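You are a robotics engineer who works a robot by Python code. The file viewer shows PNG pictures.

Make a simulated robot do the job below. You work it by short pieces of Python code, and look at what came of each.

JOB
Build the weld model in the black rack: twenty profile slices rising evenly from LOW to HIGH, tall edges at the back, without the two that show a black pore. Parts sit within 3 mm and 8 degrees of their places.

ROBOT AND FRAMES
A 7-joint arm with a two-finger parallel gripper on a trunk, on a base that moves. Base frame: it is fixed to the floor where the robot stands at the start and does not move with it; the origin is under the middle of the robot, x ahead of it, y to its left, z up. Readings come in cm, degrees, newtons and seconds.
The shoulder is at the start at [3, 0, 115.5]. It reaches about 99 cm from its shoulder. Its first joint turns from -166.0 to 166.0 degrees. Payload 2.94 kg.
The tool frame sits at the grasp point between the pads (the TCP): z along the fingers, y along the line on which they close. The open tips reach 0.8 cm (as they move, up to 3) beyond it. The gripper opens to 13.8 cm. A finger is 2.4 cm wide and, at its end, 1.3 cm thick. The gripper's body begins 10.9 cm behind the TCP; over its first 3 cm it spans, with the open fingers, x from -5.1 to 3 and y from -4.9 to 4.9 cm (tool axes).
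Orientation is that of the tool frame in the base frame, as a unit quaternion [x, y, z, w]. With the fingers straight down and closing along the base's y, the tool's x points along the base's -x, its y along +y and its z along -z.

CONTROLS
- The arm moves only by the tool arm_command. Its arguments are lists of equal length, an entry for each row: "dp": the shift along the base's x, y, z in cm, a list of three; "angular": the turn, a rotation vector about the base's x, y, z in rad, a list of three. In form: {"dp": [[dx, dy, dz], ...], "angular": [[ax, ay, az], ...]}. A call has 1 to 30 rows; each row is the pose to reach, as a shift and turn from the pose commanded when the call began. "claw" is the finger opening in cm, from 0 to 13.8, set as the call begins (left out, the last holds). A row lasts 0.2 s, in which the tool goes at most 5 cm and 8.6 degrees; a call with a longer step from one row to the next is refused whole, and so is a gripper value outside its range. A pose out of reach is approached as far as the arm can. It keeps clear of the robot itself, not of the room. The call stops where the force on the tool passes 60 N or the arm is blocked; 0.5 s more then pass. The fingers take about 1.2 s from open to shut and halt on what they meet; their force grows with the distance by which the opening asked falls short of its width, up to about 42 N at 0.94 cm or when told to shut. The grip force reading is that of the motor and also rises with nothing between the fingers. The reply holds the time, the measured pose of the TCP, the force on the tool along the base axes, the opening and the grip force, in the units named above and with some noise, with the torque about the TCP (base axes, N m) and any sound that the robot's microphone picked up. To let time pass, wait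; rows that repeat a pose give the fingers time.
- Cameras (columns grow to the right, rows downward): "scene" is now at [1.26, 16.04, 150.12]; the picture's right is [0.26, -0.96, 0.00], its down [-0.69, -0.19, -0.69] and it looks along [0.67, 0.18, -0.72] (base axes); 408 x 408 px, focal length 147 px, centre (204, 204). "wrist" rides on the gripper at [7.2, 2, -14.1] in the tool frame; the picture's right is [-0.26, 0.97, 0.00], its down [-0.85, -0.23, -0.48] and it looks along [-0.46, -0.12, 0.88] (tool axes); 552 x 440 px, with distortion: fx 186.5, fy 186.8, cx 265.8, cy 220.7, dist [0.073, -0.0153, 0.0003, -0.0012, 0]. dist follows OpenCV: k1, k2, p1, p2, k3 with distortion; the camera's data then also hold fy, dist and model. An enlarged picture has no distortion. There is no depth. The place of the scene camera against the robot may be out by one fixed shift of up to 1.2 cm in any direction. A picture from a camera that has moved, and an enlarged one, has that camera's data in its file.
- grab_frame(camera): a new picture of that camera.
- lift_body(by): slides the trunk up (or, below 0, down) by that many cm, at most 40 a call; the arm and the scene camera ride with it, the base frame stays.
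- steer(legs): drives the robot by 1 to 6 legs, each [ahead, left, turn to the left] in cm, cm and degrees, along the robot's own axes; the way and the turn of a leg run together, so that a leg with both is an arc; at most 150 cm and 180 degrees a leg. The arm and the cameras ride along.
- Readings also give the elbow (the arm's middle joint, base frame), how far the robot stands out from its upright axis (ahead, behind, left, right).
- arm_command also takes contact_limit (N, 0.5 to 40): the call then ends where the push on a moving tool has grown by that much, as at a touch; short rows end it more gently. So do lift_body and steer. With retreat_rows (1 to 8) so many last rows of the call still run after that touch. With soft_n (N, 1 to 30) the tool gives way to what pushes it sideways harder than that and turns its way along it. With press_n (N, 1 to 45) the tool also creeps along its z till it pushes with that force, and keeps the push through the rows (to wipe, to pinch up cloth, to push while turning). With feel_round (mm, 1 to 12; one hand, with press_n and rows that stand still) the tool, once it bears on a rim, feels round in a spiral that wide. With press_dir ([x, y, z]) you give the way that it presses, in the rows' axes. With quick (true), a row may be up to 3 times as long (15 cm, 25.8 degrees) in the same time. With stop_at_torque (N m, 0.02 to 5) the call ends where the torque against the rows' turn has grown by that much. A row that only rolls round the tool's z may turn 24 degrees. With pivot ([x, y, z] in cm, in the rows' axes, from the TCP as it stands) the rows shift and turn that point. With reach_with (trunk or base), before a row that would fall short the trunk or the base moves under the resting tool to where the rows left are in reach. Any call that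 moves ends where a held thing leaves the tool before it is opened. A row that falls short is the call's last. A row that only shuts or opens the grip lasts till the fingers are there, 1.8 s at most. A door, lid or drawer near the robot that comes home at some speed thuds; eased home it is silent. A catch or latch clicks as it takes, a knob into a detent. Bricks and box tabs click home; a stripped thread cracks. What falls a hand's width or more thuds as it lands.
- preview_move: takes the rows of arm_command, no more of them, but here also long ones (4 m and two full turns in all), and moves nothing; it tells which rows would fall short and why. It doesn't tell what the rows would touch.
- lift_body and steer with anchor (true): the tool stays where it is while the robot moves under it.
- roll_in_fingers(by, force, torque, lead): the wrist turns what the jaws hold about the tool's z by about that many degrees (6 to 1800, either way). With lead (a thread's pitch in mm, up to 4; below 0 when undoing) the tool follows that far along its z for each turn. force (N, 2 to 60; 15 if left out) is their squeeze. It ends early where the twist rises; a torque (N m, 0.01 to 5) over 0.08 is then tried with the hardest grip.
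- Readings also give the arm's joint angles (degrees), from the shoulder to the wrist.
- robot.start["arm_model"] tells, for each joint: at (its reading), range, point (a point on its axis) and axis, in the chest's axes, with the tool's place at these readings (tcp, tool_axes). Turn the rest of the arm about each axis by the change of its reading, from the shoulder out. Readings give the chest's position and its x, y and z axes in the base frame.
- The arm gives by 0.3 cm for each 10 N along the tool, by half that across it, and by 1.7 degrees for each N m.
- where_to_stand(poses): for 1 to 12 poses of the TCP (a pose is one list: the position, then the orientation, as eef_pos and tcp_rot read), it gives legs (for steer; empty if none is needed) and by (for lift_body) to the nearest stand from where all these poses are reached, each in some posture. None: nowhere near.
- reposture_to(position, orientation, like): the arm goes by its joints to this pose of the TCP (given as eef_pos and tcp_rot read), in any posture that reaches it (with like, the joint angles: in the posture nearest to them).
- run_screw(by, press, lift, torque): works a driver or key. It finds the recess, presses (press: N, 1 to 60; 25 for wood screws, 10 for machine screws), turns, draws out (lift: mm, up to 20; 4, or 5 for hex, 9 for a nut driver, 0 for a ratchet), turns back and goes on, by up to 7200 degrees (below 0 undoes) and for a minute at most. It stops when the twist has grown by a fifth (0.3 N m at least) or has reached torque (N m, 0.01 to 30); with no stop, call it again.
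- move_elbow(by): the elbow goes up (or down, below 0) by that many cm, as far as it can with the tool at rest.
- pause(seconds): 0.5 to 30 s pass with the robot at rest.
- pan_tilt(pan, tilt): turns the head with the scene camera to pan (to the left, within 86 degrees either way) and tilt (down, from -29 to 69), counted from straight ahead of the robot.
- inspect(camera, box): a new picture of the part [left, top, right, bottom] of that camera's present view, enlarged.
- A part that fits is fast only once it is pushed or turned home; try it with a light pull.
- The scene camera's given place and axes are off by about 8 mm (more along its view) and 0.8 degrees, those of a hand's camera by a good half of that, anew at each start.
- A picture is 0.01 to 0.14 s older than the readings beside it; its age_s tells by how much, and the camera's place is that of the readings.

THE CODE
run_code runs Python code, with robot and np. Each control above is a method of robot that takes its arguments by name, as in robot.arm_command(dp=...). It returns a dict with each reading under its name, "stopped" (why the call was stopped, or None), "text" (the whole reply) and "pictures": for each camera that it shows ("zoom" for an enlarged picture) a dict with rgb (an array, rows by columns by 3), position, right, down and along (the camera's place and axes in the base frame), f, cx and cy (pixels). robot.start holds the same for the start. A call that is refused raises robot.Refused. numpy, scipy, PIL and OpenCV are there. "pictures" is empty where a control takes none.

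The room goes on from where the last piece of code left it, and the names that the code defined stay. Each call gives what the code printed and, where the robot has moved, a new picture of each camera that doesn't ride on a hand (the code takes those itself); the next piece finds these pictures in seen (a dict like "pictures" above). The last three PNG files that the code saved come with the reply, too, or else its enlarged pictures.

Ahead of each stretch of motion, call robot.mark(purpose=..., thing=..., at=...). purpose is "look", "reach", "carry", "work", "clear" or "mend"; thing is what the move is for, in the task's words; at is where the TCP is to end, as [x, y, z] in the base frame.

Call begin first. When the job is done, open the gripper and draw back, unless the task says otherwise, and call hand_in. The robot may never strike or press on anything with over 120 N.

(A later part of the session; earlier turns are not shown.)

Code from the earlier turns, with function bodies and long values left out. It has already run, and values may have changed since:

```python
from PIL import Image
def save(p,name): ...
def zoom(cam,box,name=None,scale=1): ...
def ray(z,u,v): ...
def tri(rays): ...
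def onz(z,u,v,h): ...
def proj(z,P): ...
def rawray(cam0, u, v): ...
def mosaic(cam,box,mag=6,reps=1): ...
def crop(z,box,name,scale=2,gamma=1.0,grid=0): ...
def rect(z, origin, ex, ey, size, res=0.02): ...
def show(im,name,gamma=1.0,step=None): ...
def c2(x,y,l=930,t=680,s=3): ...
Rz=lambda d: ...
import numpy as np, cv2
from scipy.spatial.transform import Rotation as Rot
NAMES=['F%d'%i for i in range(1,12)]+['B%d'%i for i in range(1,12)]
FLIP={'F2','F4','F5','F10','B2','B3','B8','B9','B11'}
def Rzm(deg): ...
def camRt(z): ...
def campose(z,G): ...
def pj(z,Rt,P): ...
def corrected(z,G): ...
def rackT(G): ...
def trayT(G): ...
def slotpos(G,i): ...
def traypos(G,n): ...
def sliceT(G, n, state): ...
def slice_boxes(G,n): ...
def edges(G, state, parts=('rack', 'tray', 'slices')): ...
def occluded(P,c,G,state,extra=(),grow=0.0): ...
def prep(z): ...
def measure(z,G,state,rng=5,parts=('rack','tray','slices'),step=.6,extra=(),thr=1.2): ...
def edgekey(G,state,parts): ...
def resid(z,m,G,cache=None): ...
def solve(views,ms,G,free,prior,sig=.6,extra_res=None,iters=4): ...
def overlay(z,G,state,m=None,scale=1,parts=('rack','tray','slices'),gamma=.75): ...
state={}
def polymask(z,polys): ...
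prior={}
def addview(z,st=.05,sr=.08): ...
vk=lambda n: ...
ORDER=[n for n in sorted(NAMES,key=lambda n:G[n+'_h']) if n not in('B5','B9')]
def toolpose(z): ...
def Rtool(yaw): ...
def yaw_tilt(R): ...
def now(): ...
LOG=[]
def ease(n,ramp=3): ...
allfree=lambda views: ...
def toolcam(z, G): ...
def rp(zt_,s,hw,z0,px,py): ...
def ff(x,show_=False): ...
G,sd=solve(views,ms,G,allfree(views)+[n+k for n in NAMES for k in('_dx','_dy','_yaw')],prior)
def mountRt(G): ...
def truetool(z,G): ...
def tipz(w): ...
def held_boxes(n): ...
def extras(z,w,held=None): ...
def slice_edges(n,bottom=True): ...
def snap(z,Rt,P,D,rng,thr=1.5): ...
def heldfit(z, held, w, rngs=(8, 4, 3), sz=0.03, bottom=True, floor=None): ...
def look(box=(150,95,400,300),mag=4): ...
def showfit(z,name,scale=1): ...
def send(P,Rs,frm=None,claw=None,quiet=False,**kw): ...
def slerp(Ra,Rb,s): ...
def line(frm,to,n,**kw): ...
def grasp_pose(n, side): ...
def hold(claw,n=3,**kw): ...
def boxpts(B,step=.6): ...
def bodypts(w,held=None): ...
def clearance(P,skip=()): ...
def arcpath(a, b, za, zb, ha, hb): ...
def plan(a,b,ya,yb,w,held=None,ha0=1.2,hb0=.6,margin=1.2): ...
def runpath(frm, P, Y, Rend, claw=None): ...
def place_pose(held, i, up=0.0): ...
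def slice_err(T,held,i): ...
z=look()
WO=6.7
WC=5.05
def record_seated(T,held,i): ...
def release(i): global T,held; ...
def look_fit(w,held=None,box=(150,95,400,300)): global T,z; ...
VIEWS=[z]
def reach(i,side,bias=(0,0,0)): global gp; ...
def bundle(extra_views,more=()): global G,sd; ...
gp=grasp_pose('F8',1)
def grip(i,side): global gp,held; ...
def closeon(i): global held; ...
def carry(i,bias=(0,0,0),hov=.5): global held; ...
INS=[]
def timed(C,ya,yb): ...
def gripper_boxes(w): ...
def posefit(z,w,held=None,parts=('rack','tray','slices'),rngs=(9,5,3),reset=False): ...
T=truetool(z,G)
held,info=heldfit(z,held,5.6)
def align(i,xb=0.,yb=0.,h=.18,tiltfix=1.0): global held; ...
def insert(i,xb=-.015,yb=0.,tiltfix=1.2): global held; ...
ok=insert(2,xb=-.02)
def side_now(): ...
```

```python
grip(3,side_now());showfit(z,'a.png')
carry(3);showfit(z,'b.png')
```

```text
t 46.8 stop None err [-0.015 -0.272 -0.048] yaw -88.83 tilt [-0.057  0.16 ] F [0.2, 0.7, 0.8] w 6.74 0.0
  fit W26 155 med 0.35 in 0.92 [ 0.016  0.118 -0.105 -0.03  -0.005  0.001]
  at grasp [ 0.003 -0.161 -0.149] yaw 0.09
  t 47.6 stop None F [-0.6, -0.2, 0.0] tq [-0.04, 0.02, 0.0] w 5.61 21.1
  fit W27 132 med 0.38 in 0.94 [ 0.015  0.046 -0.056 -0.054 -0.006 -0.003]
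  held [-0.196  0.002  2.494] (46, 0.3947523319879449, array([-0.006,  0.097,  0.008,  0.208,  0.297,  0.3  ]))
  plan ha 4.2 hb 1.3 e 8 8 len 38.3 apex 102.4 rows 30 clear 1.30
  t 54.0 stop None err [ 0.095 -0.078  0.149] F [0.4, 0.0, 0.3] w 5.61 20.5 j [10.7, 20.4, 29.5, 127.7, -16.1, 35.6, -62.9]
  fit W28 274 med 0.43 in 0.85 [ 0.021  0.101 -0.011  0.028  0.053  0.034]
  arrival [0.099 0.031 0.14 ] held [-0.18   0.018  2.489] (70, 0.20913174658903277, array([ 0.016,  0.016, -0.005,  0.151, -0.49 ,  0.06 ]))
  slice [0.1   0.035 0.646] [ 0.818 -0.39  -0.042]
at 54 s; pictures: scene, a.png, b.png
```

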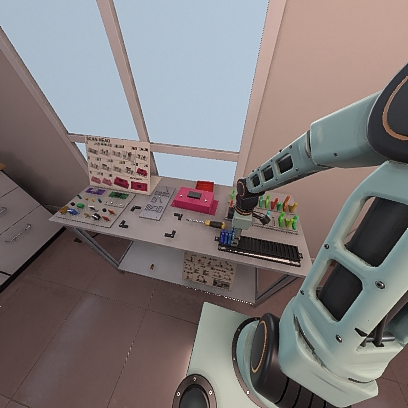

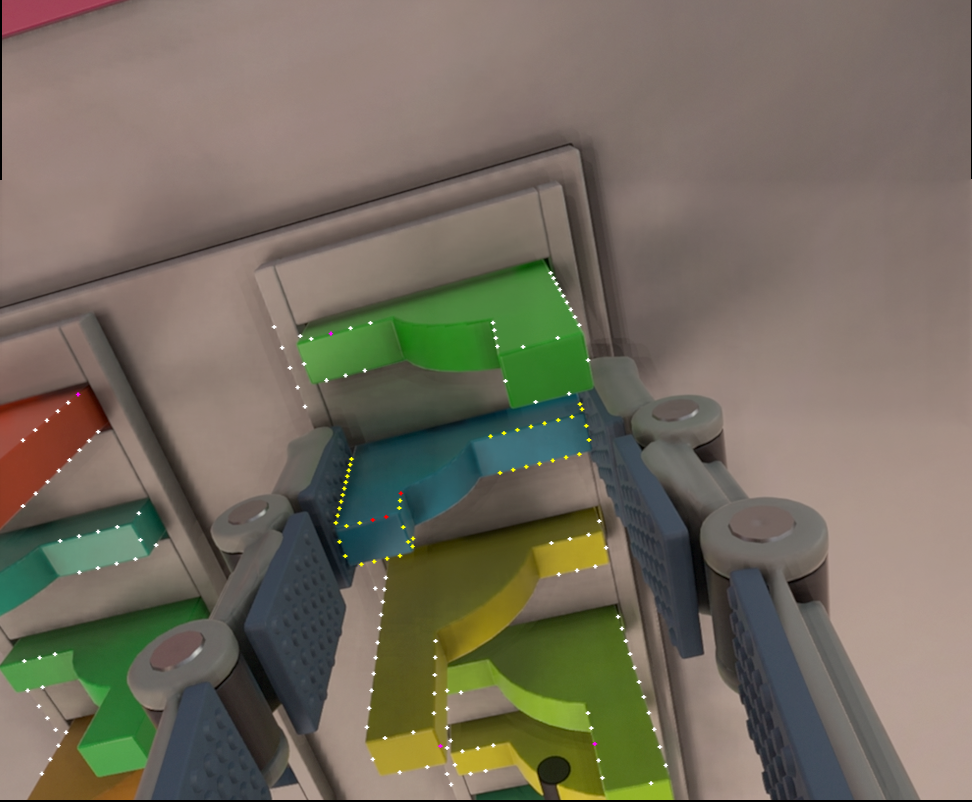

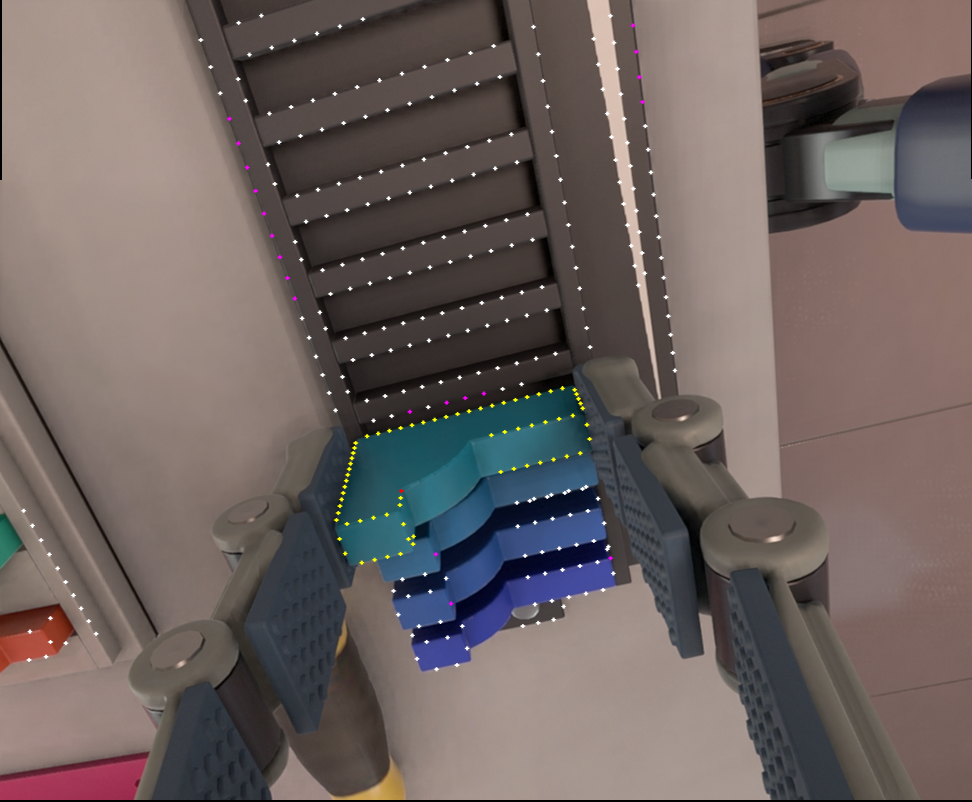

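```python
OFF=.33
def seat(i):
    e,a=slice_err(T,held,i)
    align(i,xb=-.01)
    e,a=slice_err(T,held,i)
    if max(abs(e[0]),abs(e[1]))>.13: align(i,xb=-.01,h=.14)
    ok=insert(i,xb=-.01)
    if not ok: raise RuntimeError('not seated')
import inspect as _i
def insert(i,xb=-.015,yb=0.,tiltfix=1.2):
    global held
    Rr,_=rackT(G);e,a=slice_err(T,held,i)
    corr=np.array([-a[0] if abs(a[0])>tiltfix else 0,-a[1] if abs(a[1])>tiltfix else 0,-a[2] if abs(a[2])>.15 else 0])
    R=Rr@Rot.from_rotvec(np.radians(corr)).as_matrix()@Rr.T@T[0]
    bot=held[2]+held[1]@np.array([0,0,-G['s_bot']])
    at=lambda h:slotpos(G,i)+Rr@np.array([xb,yb,h])-R@bot
    hs_=[e[2]-.15,.12,-.2,-.55,-.75] if e[2]>.33 else ([e[2]-.05,-.1,-.5,-.75] if e[2]>.1 else [e[2]+.02,e[2]-.15,-.5,-.75])
    r=send([at(h) for h in hs_],[R]*len(hs_),frm=T,contact_limit=4,quiet=True)
    look_fit(5.6,held);e2,a2=slice_err(T,held,i)
    print('  insert t',r['clock'],'stop',bool(r['stopped']),'F',r['ft_force'],'slice',e2,a2);INS.append((i,e,a,xb,yb,e2,a2))
    return e2[2]<-.55
seat(3)
release(3);look_fit(WO);showfit(z,'a.png')
reach(4,side_now());showfit(z,'b.png')
```

```text
fit W29 265 med 0.41 in 0.91 [-0.052  0.118 -0.021  0.03   0.067 -0.056]
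  aligned t 54.7 F [0.6, -0.2, -0.2] slice [-0.2    0.037  0.173] [ 0.821 -0.179  0.101]
  fit W30 265 med 0.42 in 0.85 [-0.071  0.113 -0.075  0.04   0.064 -0.048]
  aligned t 55.4 F [-0.9, -0.2, 0.1] slice [ 0.071 -0.013  0.068] [ 0.841 -0.253 -0.006]
  fit W31 255 med 0.44 in 0.90 [ 0.046 -0.008 -0.009 -0.007  0.024 -0.052]
  insert t 56.5 stop False F [2.2, -0.4, 1.0] slice [-0.049 -0.003 -0.681] [ 0.918 -0.423 -0.024]
  t 57.2 stop None F [1.0, -0.5, -0.1] tq [0.03, 0.01, 0.02] w 6.7 0.1
  fit W32 309 med 0.42 in 0.89 [ 0.016  0.047 -0.042  0.024  0.028  0.006]
  plan ha 1.2 hb 1.2 e 8 8 len 30.6 apex 100.8 rows 15 clear 1.32
  t 60.4 stop None err [-0.035 -0.079  0.037] F [0.5, 0.3, -0.9] w 6.7 0.4 j [23.9, 38.2, 24.6, 96.7, -19.5, 49.2, -82.5]
  fit W33 264 med 0.20 in 0.98 [ 0.023 -0.009  0.021 -0.003 -0.003  0.041]
  arrival [-0.017 -0.088  0.058] yaw 0.18 [ 0.247 -0.202]
at 60 s; pictures: scene, a.png, b.png
```

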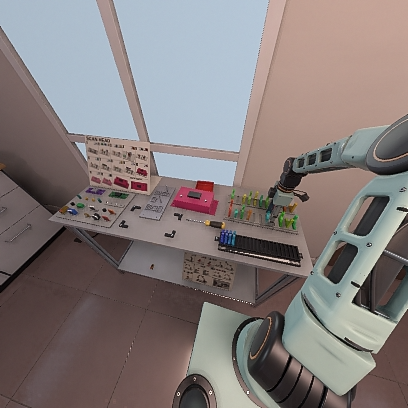

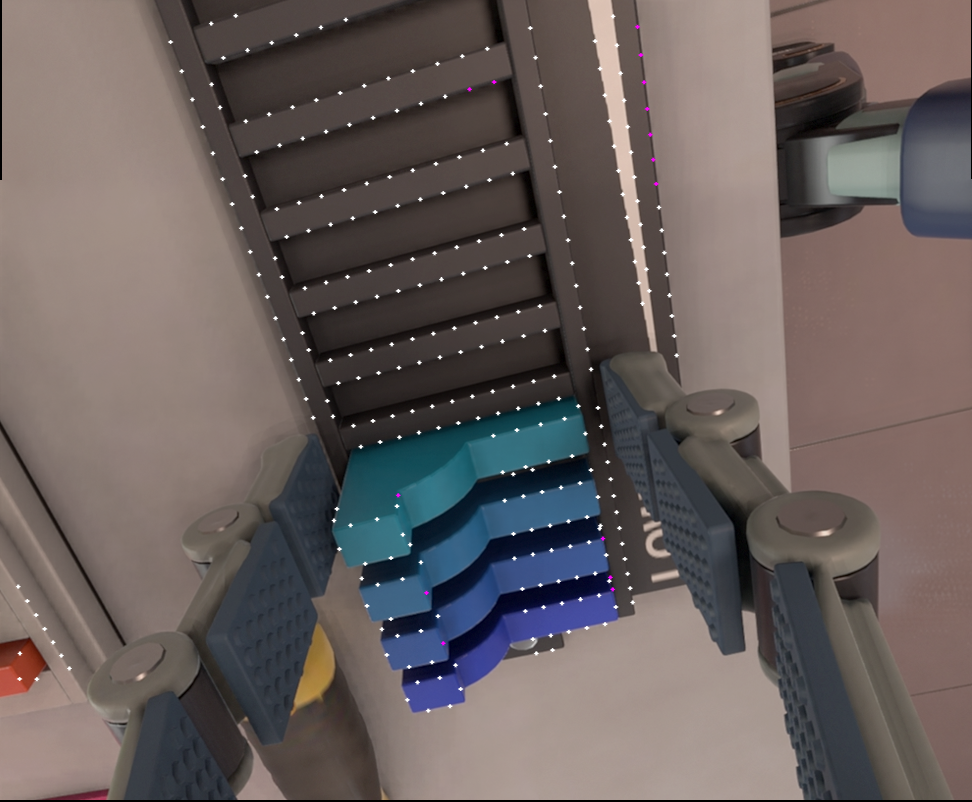

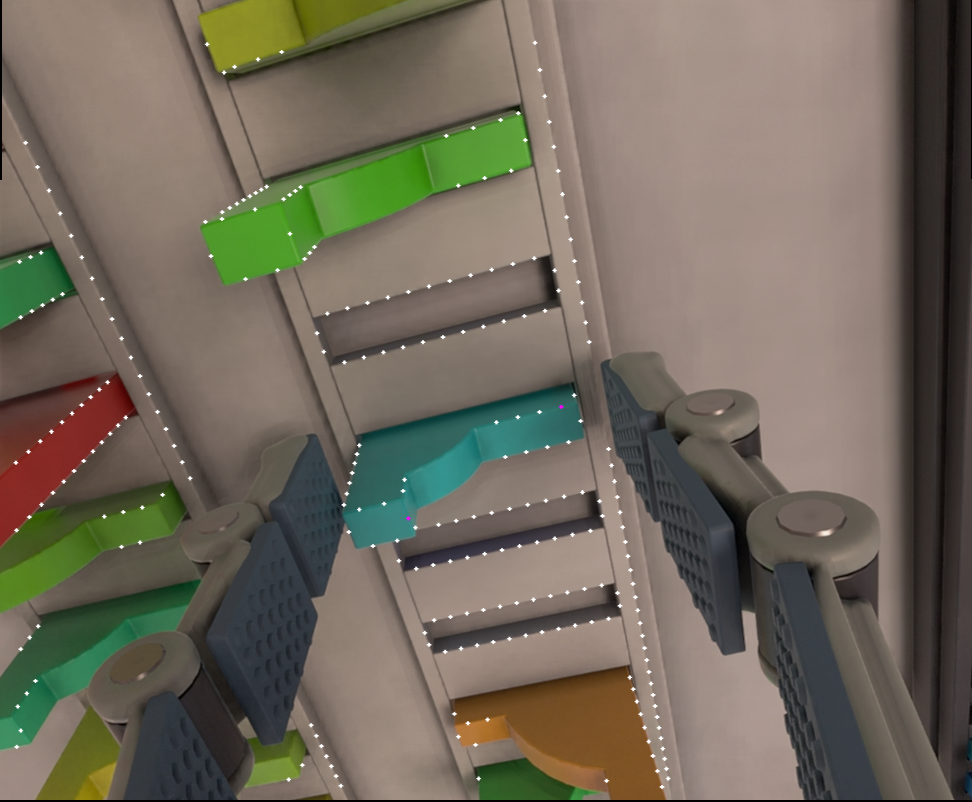

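```python
for L in LOG:
    r=L['r'];print(r['clock'],r['chest position'],r['chest axes'][2][:2],np.array(r['eef_pos'])-L['p'],r['joint angles'])
```

```text
5.7 [4.02, 21.45, 115.48] [0.0001, -0.0001] [-0.211 -0.018  0.034] [20.0, 30.5, 25.1, 93.0, -14.5, 59.9, -81.7]
7.1 [4.02, 21.46, 115.48] [0.0001, 0.0] [-0.086  0.037  0.053] [18.5, 38.0, 22.3, 97.1, -18.1, 48.3, -79.3]
8.1 [4.02, 21.46, 115.48] [0.0001, 0.0] [-0.135 -0.023 -0.019] [18.3, 38.8, 21.8, 97.9, -18.6, 46.7, -78.9]
12.0 [3.96, 21.49, 115.48] [0.0001, 0.0] [-0.117 -0.049 -0.014] [1.2, 22.3, 28.2, 125.7, -17.7, 36.0, -53.2]
12.6 [3.96, 21.49, 115.48] [0.0001, 0.0] [-0.267 -0.081  0.102] [1.4, 22.7, 28.2, 125.3, -18.1, 36.1, -54.0]
13.9 [3.95, 21.49, 115.48] [0.0, 0.0] [ 0.039 -0.066  0.113] [1.2, 23.0, 28.0, 125.2, -18.4, 35.7, -53.7]
15.6 [3.95, 21.49, 115.48] [0.0, 0.0] [-0.223  0.07  -0.013] [0.7, 23.9, 27.4, 125.4, -19.2, 34.7, -53.1]
19.6 [3.95, 21.49, 115.48] [0.0, 0.0] [-0.155  0.086  0.074] [24.2, 38.8, 20.6, 94.6, -16.7, 49.9, -88.2]
20.6 [3.96, 21.49, 115.48] [0.0, 0.0] [-0.006  0.026  0.024] [23.9, 39.2, 20.4, 95.5, -17.0, 48.6, -87.7]
24.8 [3.95, 21.49, 115.48] [0.0, 0.0] [-0.037 -0.081  0.082] [4.4, 21.0, 28.2, 126.0, -15.3, 36.8, -59.0]
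26.1 [3.93, 21.48, 115.48] [-0.0003, -0.0001] [ 0.059 -0.2   -0.012] [3.9, 22.1, 27.7, 125.5, -16.0, 36.4, -58.5]
27.8 [3.95, 21.48, 115.48] [0.0, -0.0001] [ 0.032 -0.041  0.133] [3.1, 22.8, 26.9, 126.0, -17.0, 35.1, -57.3]
31.5 [3.95, 21.49, 115.48] [0.0, 0.0] [-0.046 -0.016  0.131] [14.1, 37.7, 22.0, 97.1, -17.7, 48.8, -75.8]
32.6 [3.96, 21.49, 115.48] [0.0001, 0.0] [ 0.     0.022 -0.03 ] [13.8, 38.6, 21.5, 97.5, -18.1, 47.5, -75.2]
39.7 [3.95, 21.49, 115.48] [0.0, 0.0] [ 0.024 -0.245 -0.009] [-23.2, 18.5, -5.4, 127.1, 3.8, 34.7, 101.8]
40.4 [3.96, 21.49, 115.48] [0.0001, 0.0] [-0.009 -0.095 -0.242] [-22.9, 19.1, -5.6, 127.2, 4.1, 34.0, 102.1]
41.6 [3.96, 21.46, 115.48] [0.0, -0.0003] [-0.194 -0.133 -0.04 ] [-23.1, 20.2, -5.5, 127.4, 4.0, 32.8, 101.9]
45.8 [3.96, 21.49, 115.48] [0.0, 0.0] [0.026 0.082 0.132] [-14.4, 53.6, -7.4, 63.4, 6.6, 63.6, 96.3]
46.8 [3.95, 21.49, 115.48] [0.0, 0.0] [-0.078  0.003  0.138] [-14.3, 54.3, -7.2, 64.1, 6.6, 62.2, 95.7]
54.0 [4.09, 21.42, 115.66] [0.0, 0.0] [-0.146 -0.007  0.05 ] [10.7, 20.4, 29.5, 127.7, -16.1, 35.6, -62.9]
54.7 [4.09, 21.42, 115.66] [0.0001, -0.0001] [-0.073  0.064 -0.005] [10.3, 20.8, 29.1, 128.3, -16.6, 34.6, -62.4]
55.4 [4.09, 21.42, 115.66] [0.0001, 0.0] [-0.233 -0.031 -0.026] [10.3, 21.3, 28.9, 127.8, -16.9, 34.7, -62.4]
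56.5 [4.11, 21.42, 115.61] [0.0003, 0.0] [-0.046 -0.013 -0.137] [11.3, 22.3, 30.2, 128.4, -19.2, 33.5, -60.2]
60.4 [4.09, 21.42, 115.61] [0.0001, 0.0] [-0.074 -0.043  0.122] [23.9, 38.2, 24.6, 96.7, -19.5, 49.2, -82.5]
at 60 s; pictures: none, as the robot has not moved
```

```python
def damp(e,aim,g): return np.array([e[0]-(aim[0]+g*(e[0]-aim[0])),e[1]-(aim[1]+g*(e[1]-aim[1]))])
def seat(i):
    e,a=slice_err(T,held,i);b=damp(e,(0,0),.75)
    align(i,xb=b[0],yb=b[1])
    e,a=slice_err(T,held,i);b=damp(e,(0,0),.7)
    ok=insert(i,xb=b[0],yb=b[1])
    if not ok: raise RuntimeError('not seated')
def grip(i,side):
    global held,gp
    n=ORDER[i];gp=grasp_pose(n,side);e=T[1]-gp[1];e[2]-=1.0
    line(T,(gp[0],gp[1]+.3*e+[0,0,.04]),3,contact_limit=6,quiet=True)
    look_fit(WO);e=T[1]-gp[1];print('  at grasp',e,'yaw %.2f'%(yaw_tilt(T[0])[0]-yaw_tilt(gp[0])[0]))
    if abs(e[0])>.16 or abs(e[1])>.2 or abs(e[2])>.2: raise RuntimeError('off the grasp pose')
    closeon(i)
grip(4,side_now())
carry(4);showfit(z,'a.png')
seat(4);showfit(z,'b.png')
```

```text
fit W34 235 med 0.20 in 0.97 [-0.09   0.068 -0.208  0.002  0.032 -0.019]
  at grasp [-0.008  0.003  0.112] yaw -0.31
  t 62.2 stop None F [-0.1, -0.7, -0.3] tq [0.02, -0.03, -0.01] w 5.6 20.9
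  fit W35 201 med 0.18 in 1.00 [-0.085  0.061 -0.201  0.006  0.035 -0.027]
  held [-0.35   0.002  2.741] (49, 0.2450087189485636, array([-0.007, -0.   ,  0.001,  0.68 , -0.423,  0.348]))
  plan ha 1.2 hb 1.3 e 5 3 len 25.9 apex 98.1 rows 14 clear 1.27
  t 65.3 stop None err [0.002 0.019 0.096] F [0.1, 0.6, -0.2] w 5.6 21.1 j [12.7, 19.9, 29.6, 128.0, -17.3, 36.5, -63.6]
  fit W36 314 med 0.41 in 0.84 [-0.022  0.023 -0.05   0.037  0.073 -0.046]
  arrival [-0.032  0.05   0.049] held [-0.333  0.025  2.735] (72, 0.2307441698548664, array([ 0.017,  0.023, -0.006, -0.559,  0.43 , -0.183]))
  slice [-0.048  0.033  0.556] [-0.361  0.347  0.356]
  fit W37 297 med 0.42 in 0.85 [-0.027  0.058 -0.058  0.018  0.051 -0.009]
  aligned t 65.9 F [-0.2, 0.0, -0.5] slice [0.081 0.056 0.133] [-0.259  0.401 -0.147]
  fit W38 302 med 0.42 in 0.91 [ 0.039  0.025  0.054  0.019  0.03  -0.035]
  insert t 67.0 stop False F [0.0, 0.0, 2.6] slice [-0.054  0.009 -0.688] [-0.295  0.341 -0.174]
at 67 s; pictures: scene, a.png, b.png
```

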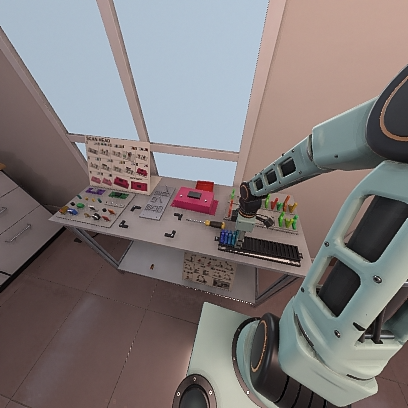

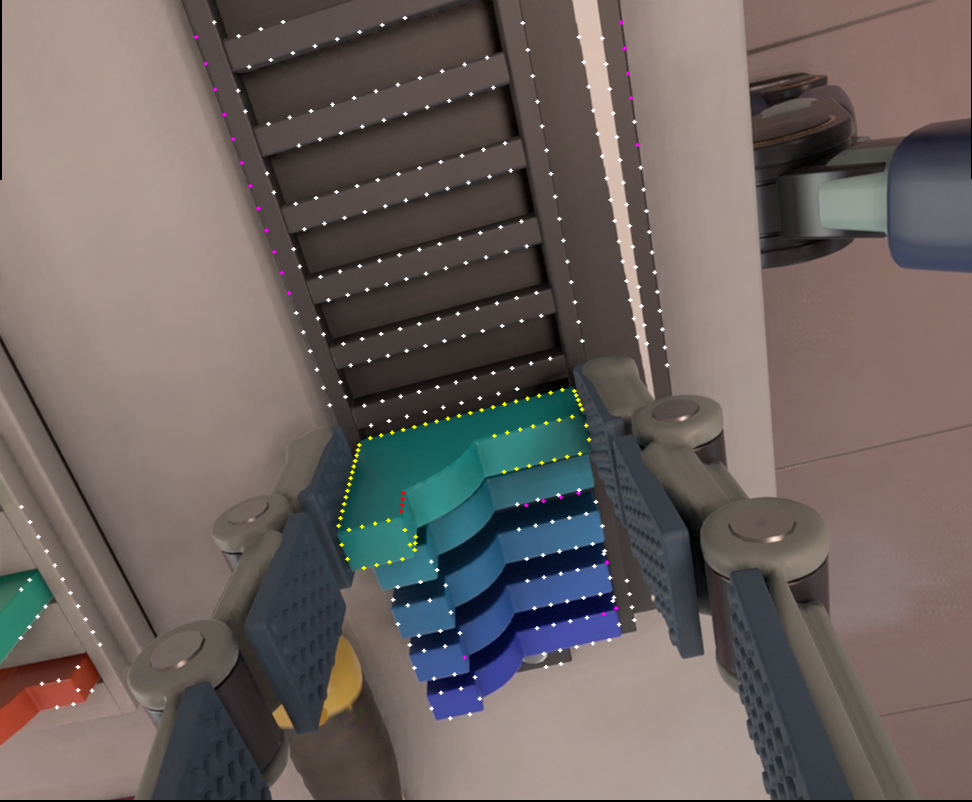

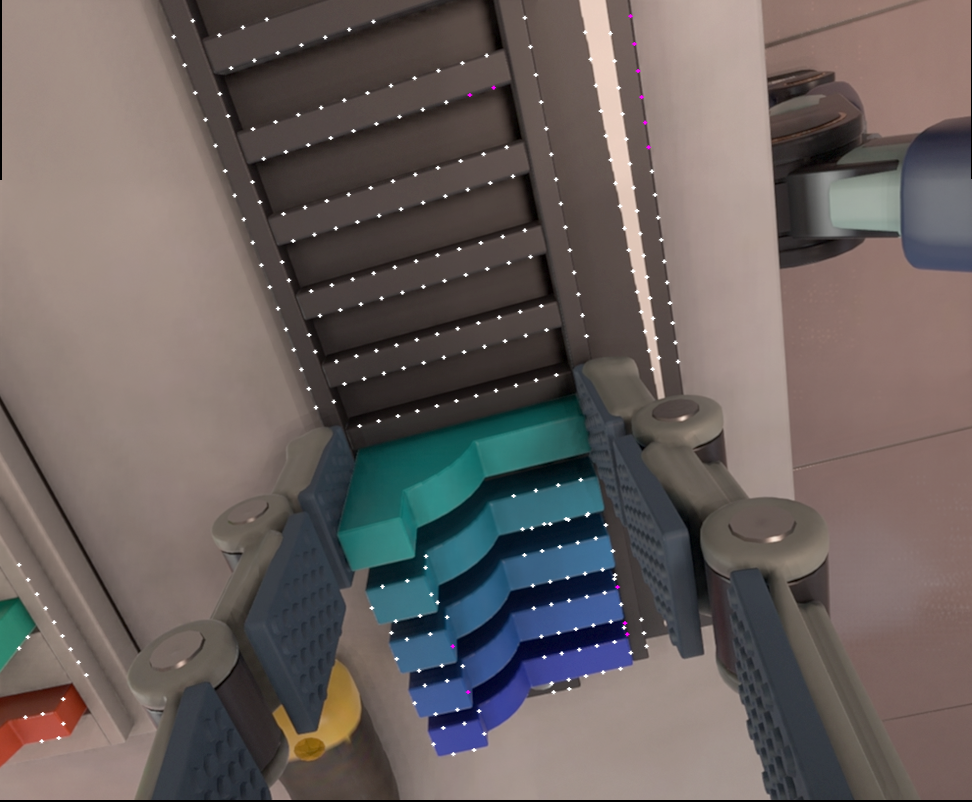

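```python
def fetch(i):
    release(i-1);look_fit(WO)
    reach(i,side_now())
    grip(i,side_now());showfit(z,'a.png')
    carry(i);showfit(z,'b.png')
fetch(5)
```

```text
t 67.8 stop None F [0.1, -0.6, -0.8] tq [0.0, -0.01, -0.02] w 6.65 0.1
  fit W39 342 med 0.44 in 0.90 [-0.01   0.047 -0.073  0.047  0.026 -0.015]
  plan ha 1.2 hb 1.2 e 5 5 len 22.2 apex 98.7 rows 12 clear 1.34
  t 70.6 stop None err [ 0.145 -0.025 -0.016] F [0.0, -0.4, 0.3] w 6.73 0.1 j [6.0, 39.5, 25.7, 95.2, -21.1, 49.8, -63.1]
  fit W40 191 med 0.31 in 0.93 [-0.015  0.055 -0.034 -0.028  0.084  0.012]
  arrival [ 0.108  0.023 -0.055] yaw 0.23 [ 0.219 -0.329]
  fit W41 173 med 0.30 in 0.93 [ 0.111  0.105 -0.057  0.071  0.088 -0.01 ]
  at grasp [ 0.079 -0.179  0.042] yaw -0.29
  t 72.3 stop None F [0.9, -0.6, -0.2] tq [0.02, 0.01, -0.01] w 5.6 21.1
  fit W42 157 med 0.29 in 0.92 [ 0.103  0.115 -0.064  0.065  0.073 -0.001]
  held [0.161 0.035 2.642] (46, 0.29375143526389136, array([-0.002, -0.027, -0.006, -0.058, -0.508,  0.23 ]))
  plan ha 4.2 hb 2.8 e 5 5 len 27.5 apex 101.0 rows 30 clear 1.24
  t 78.7 stop None err [-0.206  0.259  0.047] F [1.2, -0.4, 0.0] w 5.6 20.3 j [-14.9, 16.9, -4.8, 129.5, 3.5, 33.6, 94.3]
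  fit W43 436 med 0.41 in 0.85 [-0.005 -0.068 -0.051 -0.066 -0.075  0.104]
  arrival [-0.179  0.172  0.004] held [0.174 0.024 2.646] (53, 0.35262821464370886, array([ 0.013, -0.011,  0.004, -0.049,  0.734, -0.474]))
  slice [-0.18   0.211  0.501] [ 0.853 -0.085  0.727]
at 79 s; pictures: scene, a.png, b.png
```

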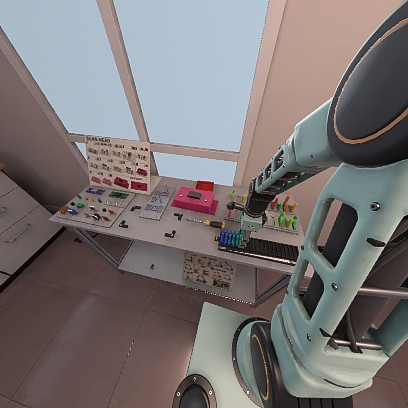

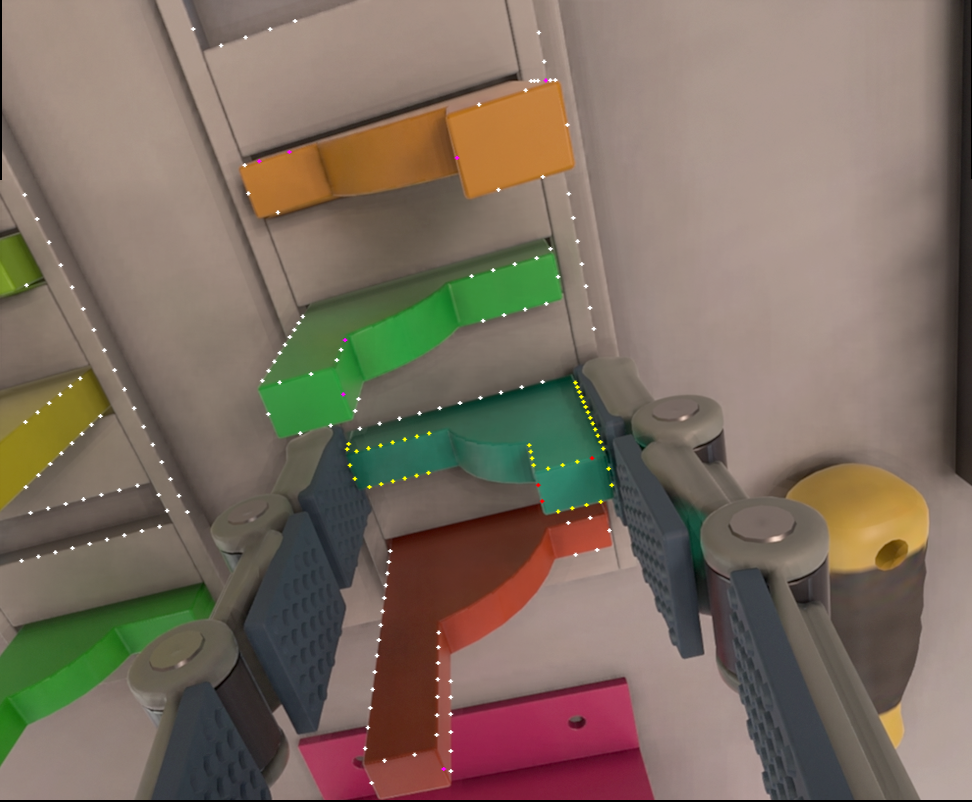

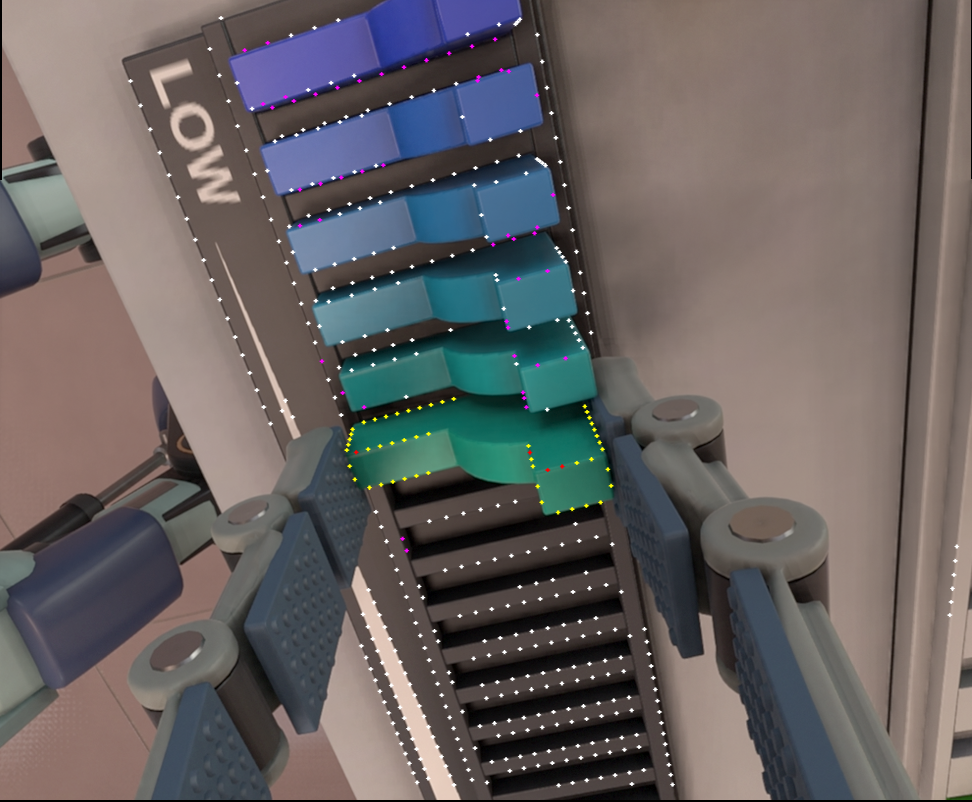

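```python
def closeon(i):
    global held
    n=ORDER[i]
    r=hold(WC,1)
    if not 5.4<r['gripper_width']<5.75 or r['finger_force']<10: raise RuntimeError('bad grip')
    Rs,ps=sliceT(G,n,state);state[n]='hand'
    h0=(n,T[0].T@Rs,T[0].T@(ps-T[1]))
    look_fit(5.6,h0);h0=(n,T[0].T@Rs,T[0].T@(ps-T[1]))
    h1,info=heldfit(z,h0,5.6,bottom=False,floor=G['t_z']+.15,sz=.02)
    held=(n,Rot.from_rotvec(np.radians([0,0,.6*info[2][5]])).as_matrix()@h0[1],h1[2]);print('  held',held[2],info)
    if np.abs(info[2][:3]).max()>.2 or np.abs(info[2][3:]).max()>2: raise RuntimeError('slice moved in the grip')
def fetch(i):
    release(i-1);look_fit(WO)
    s=side_now();reach(i,s)
    grip(i,s);showfit(z,'a.png')
    bias=np.array([0,-.05,0])
    if ORDER[i] in FLIP and s>0: bias=np.array([.13,-.2,0])
    carry(i,bias=bias);showfit(z,'b.png')
def seat(i):
    e,a=slice_err(T,held,i);b=damp(e,(0,0),.8)
    align(i,xb=b[0],yb=b[1],tiltfix=.7)
    e,a=slice_err(T,held,i);b=damp(e,(0,0),.7)
    ok=insert(i,xb=b[0],yb=b[1])
    if not ok: raise RuntimeError('not seated')
seat(5);showfit(z,'c.png')
fetch(6)
```

```text
fit W44 425 med 0.43 in 0.85 [-0.094  0.011  0.111 -0.05  -0.04   0.047]
  aligned t 79.3 F [-0.1, -0.3, 0.1] slice [-0.022  0.004  0.215] [-0.027 -0.368 -0.153]
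  fit W45 412 med 0.43 in 0.85 [-0.028  0.036 -0.036 -0.043 -0.075  0.071]
  insert t 80.5 stop True F [0.7, -0.5, -0.5] slice [-0.041  0.028 -0.036] [-0.001 -0.401 -0.122]
Traceback (most recent call last):
  File "code50", line 25, in <module>
    seat(5);showfit(z,'c.png')
    ~~~~^^^
  File "code50", line 24, in seat
    if not ok: raise RuntimeError('not seated')
               ^^^^^^^^^^^^^^^^^^^^^^^^^^^^^^^^
RuntimeError: not seated
at 81 s; pictures: scene, 575_zoom.png, 576_zoom.png, 577_zoom.png
```

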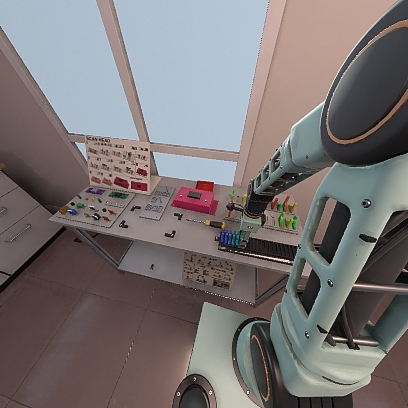

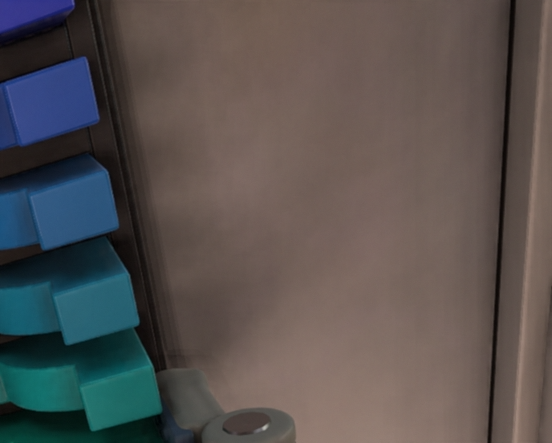

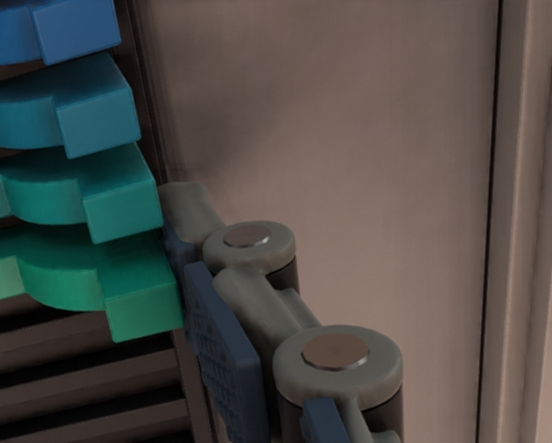

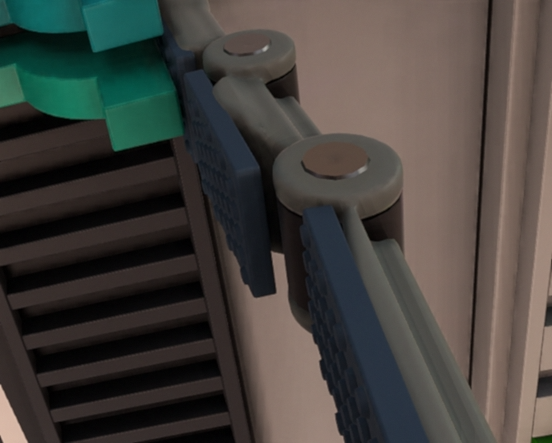

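```python
def rimview(i,name='a.png'):
    Z=mosaic('wrist',[220,160,312,234],mag=6,reps=5);Z['name']=z['name']
    Zc=corrected(Z,G);Rr,_=rackT(G)
    im=rect(Zc,slotpos(G,i)+Rr@np.array([3.6,-1.8,0]),-Rr[:,0],Rr[:,1],(7.2,3.6),.005)
    im=np.clip(255*(im/130.)**.6,0,255).astype(np.uint8)
    for s in(1,-1):
        for y0 in range(0,720,120): cv2.line(im,(int((3.6+s*G['r_L']/2)/.005),y0),(int((3.6+s*G['r_L']/2)/.005),y0+25),(255,255,0),1)
        for x0 in range(0,1440,200): cv2.line(im,(x0,int((1.8+s*G['r_w']/2)/.005)),(x0+25,int((1.8+s*G['r_w']/2)/.005)),(255,255,0),1)
    Image.fromarray(im).save(name)
rimview(5);h2,info=heldfit(z,held,5.6);print(info,slice_err(T,h2,5));showfit(z,'b.png',1.5)
```

```text
(44, 0.4229956911321634, array([-0.002,  0.007, -0.018, -0.119, -0.38 ,  0.055])) (array([-0.033,  0.021, -0.019]), array([-0.382, -0.517, -0.178]))
at 81 s; pictures: a.png, b.png
```

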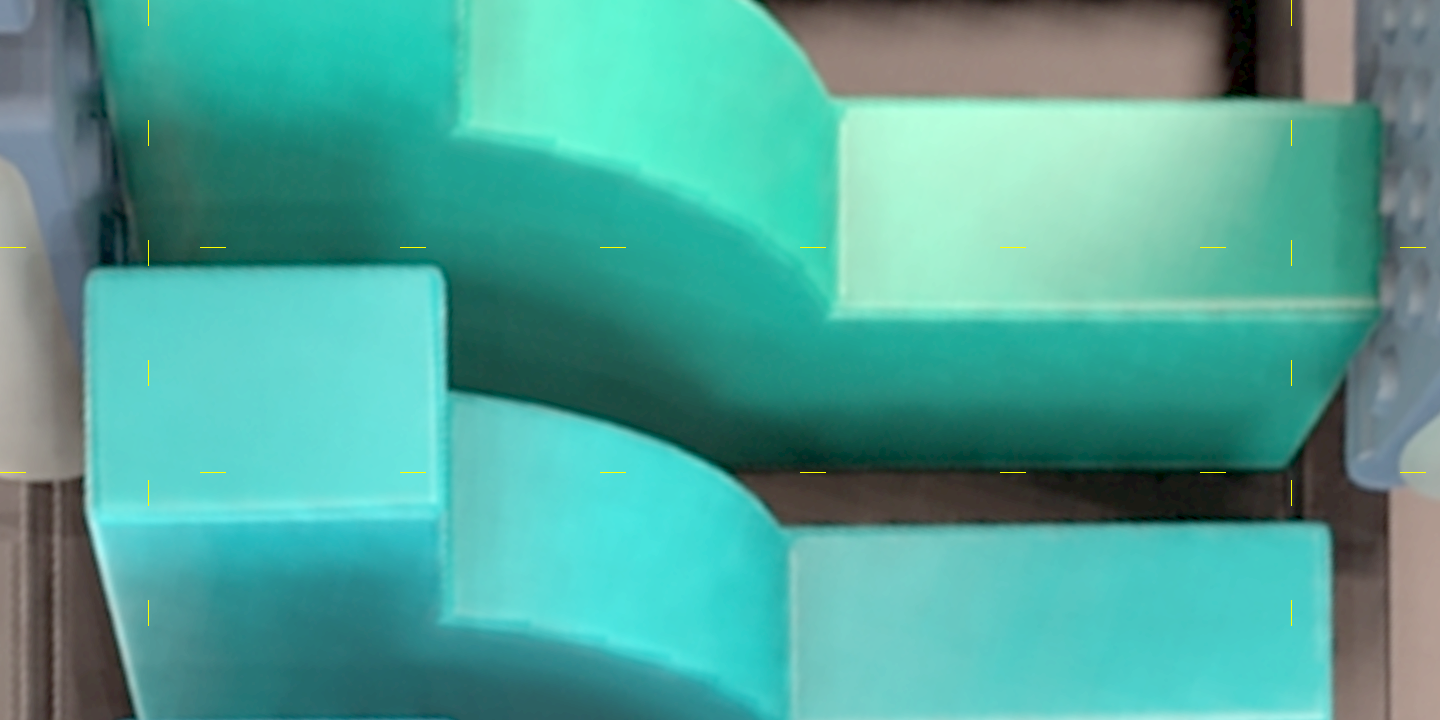

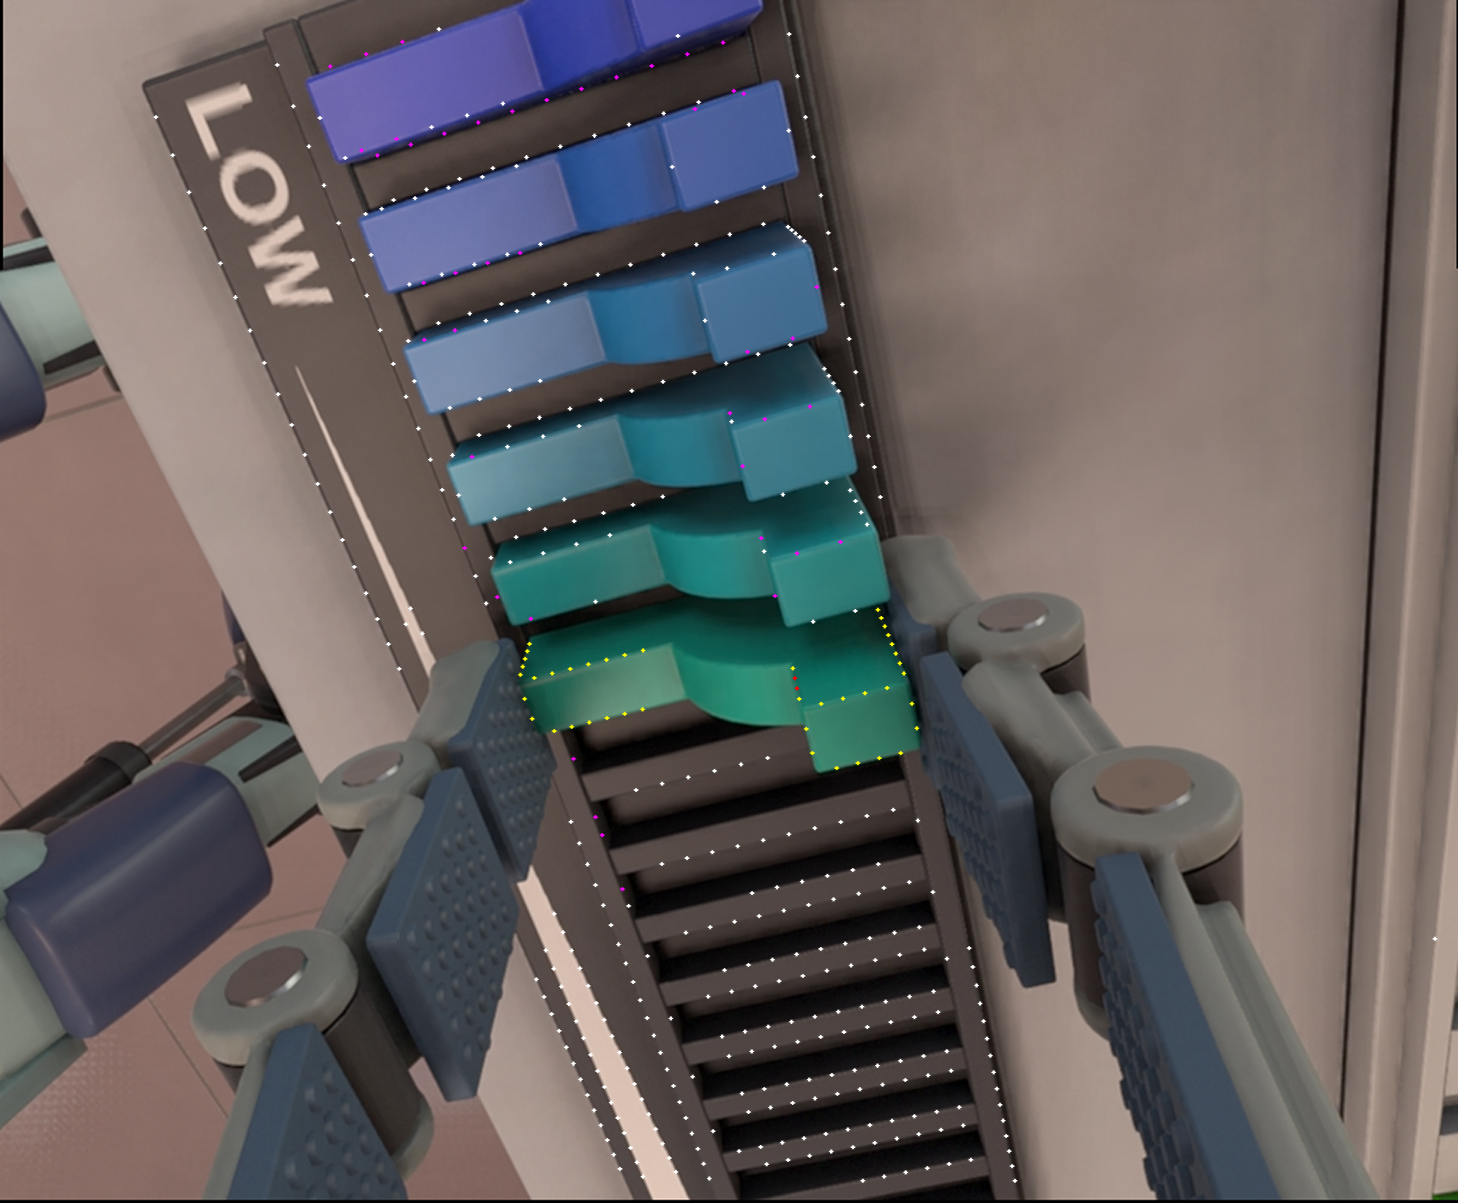

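```python
ok=insert(5,xb=.005,yb=-.015);print(ok);showfit(z,'a.png')
```

```text
fit W46 405 med 0.42 in 0.84 [-0.078  0.031 -0.033 -0.042 -0.084  0.057]
  insert t 81.7 stop False F [0.0, 0.5, 0.4] slice [ 0.016 -0.02  -0.736] [ 0.035 -0.346 -0.15 ]
True
at 82 s; pictures: scene, a.png
```

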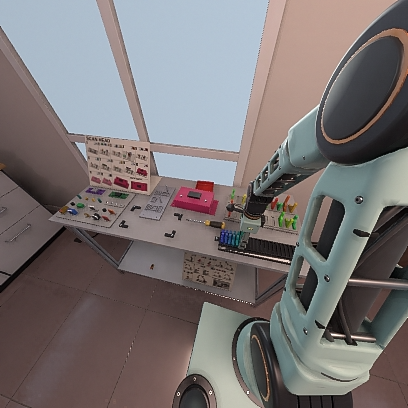

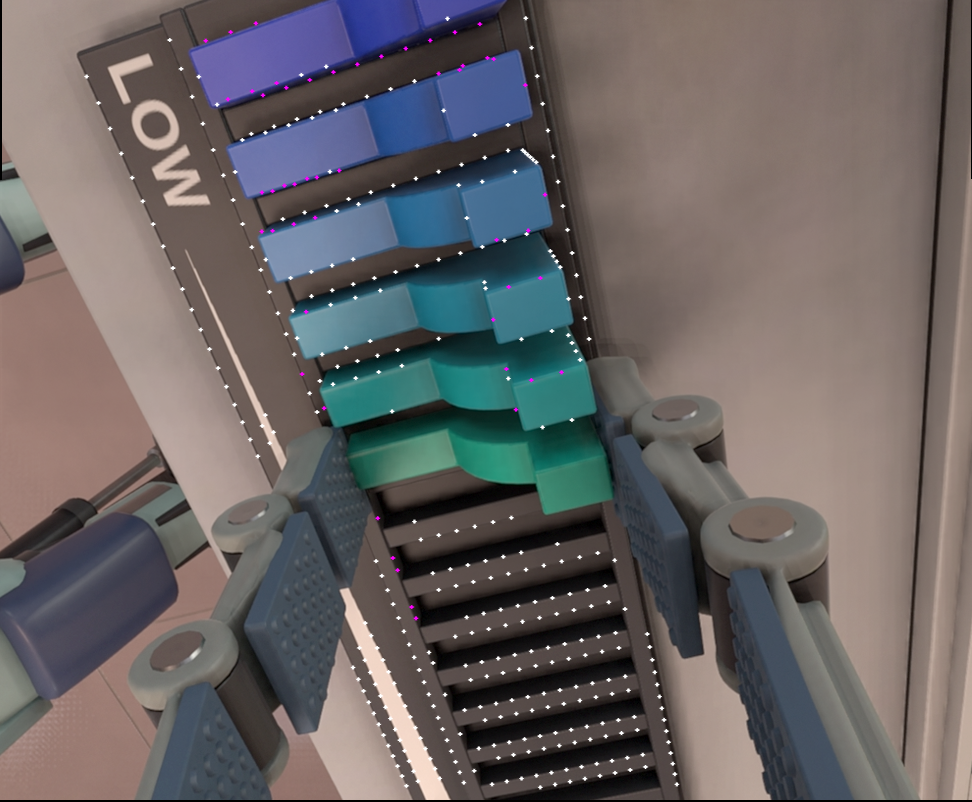

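```python
for n in NAMES:
    prior[n+'_rdx']=(0,.05);prior[n+'_rdy']=(0,.05);prior[n+'_ryaw']=(0,.5)
prior['r_dz']=(0,.05)
def settle(vs,rngs=(5,3),more=()):
    global G,sd
    for rng in rngs:
        ms_=[measure(v,G,v['state'],rng,extra=extras(v,v['w'],v['held']),step=.5) for v in vs]
        for v in vs:
            for k in('tx','ty','tz'):prior[v['name']+'_'+k]=(0,.1)
            for k in('rx','ry','rz'):prior[v['name']+'_'+k]=(0,.08)
        pl=[n for n in ORDER if isinstance(vs[-1]['state'].get(n),int)]
        G,sd=solve(vs,ms_,G,sum([vk(v['name']) for v in vs],[])+[n+k for n in pl for k in('_rdx','_rdy','_ryaw')]+list(more),prior,sig=1.,iters=2)
    for v,m in zip(vs,ms_): v['m']=m
    return [(v['name'],round(float(np.median(np.abs(resid(v,m,G)))),2)) for v,m in zip(vs,ms_)],pl
V={v['name']:v for v in VIEWS}
before={k:slice_err(truetool(V[k],G),V[k]['held'],5)[0] for k in('W45','W46')}
info,pl=settle([V['W39'],V['W43'],V['W45'],V['W46']],more=['r_dz']);print(info,G['r_dz'])
for n in pl: print(n,np.array([G[n+k] for k in('_rdx','_rdy','_ryaw')]))
for k in('W45','W46'): print(before[k],slice_err(truetool(V[k],G),V[k]['held'],5)[0])
T=truetool(z,G);showfit(z,'a.png')
```

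```text
[('W39', 0.46), ('W43', 0.43), ('W45', 0.45), ('W46', 0.44)] 0.010443414045457195
F6 [ 0.029 -0.02   0.474]
F8 [0.028 0.008 0.211]
F5 [-0.036  0.01   0.117]
B2 [-0.054  0.01   0.519]
F7 [0.007 0.021 0.565]
[-0.041  0.028 -0.036] [-0.038  0.026 -0.042]
[ 0.016 -0.02  -0.736] [ 0.019 -0.02  -0.739]
at 82 s; pictures: a.png
```

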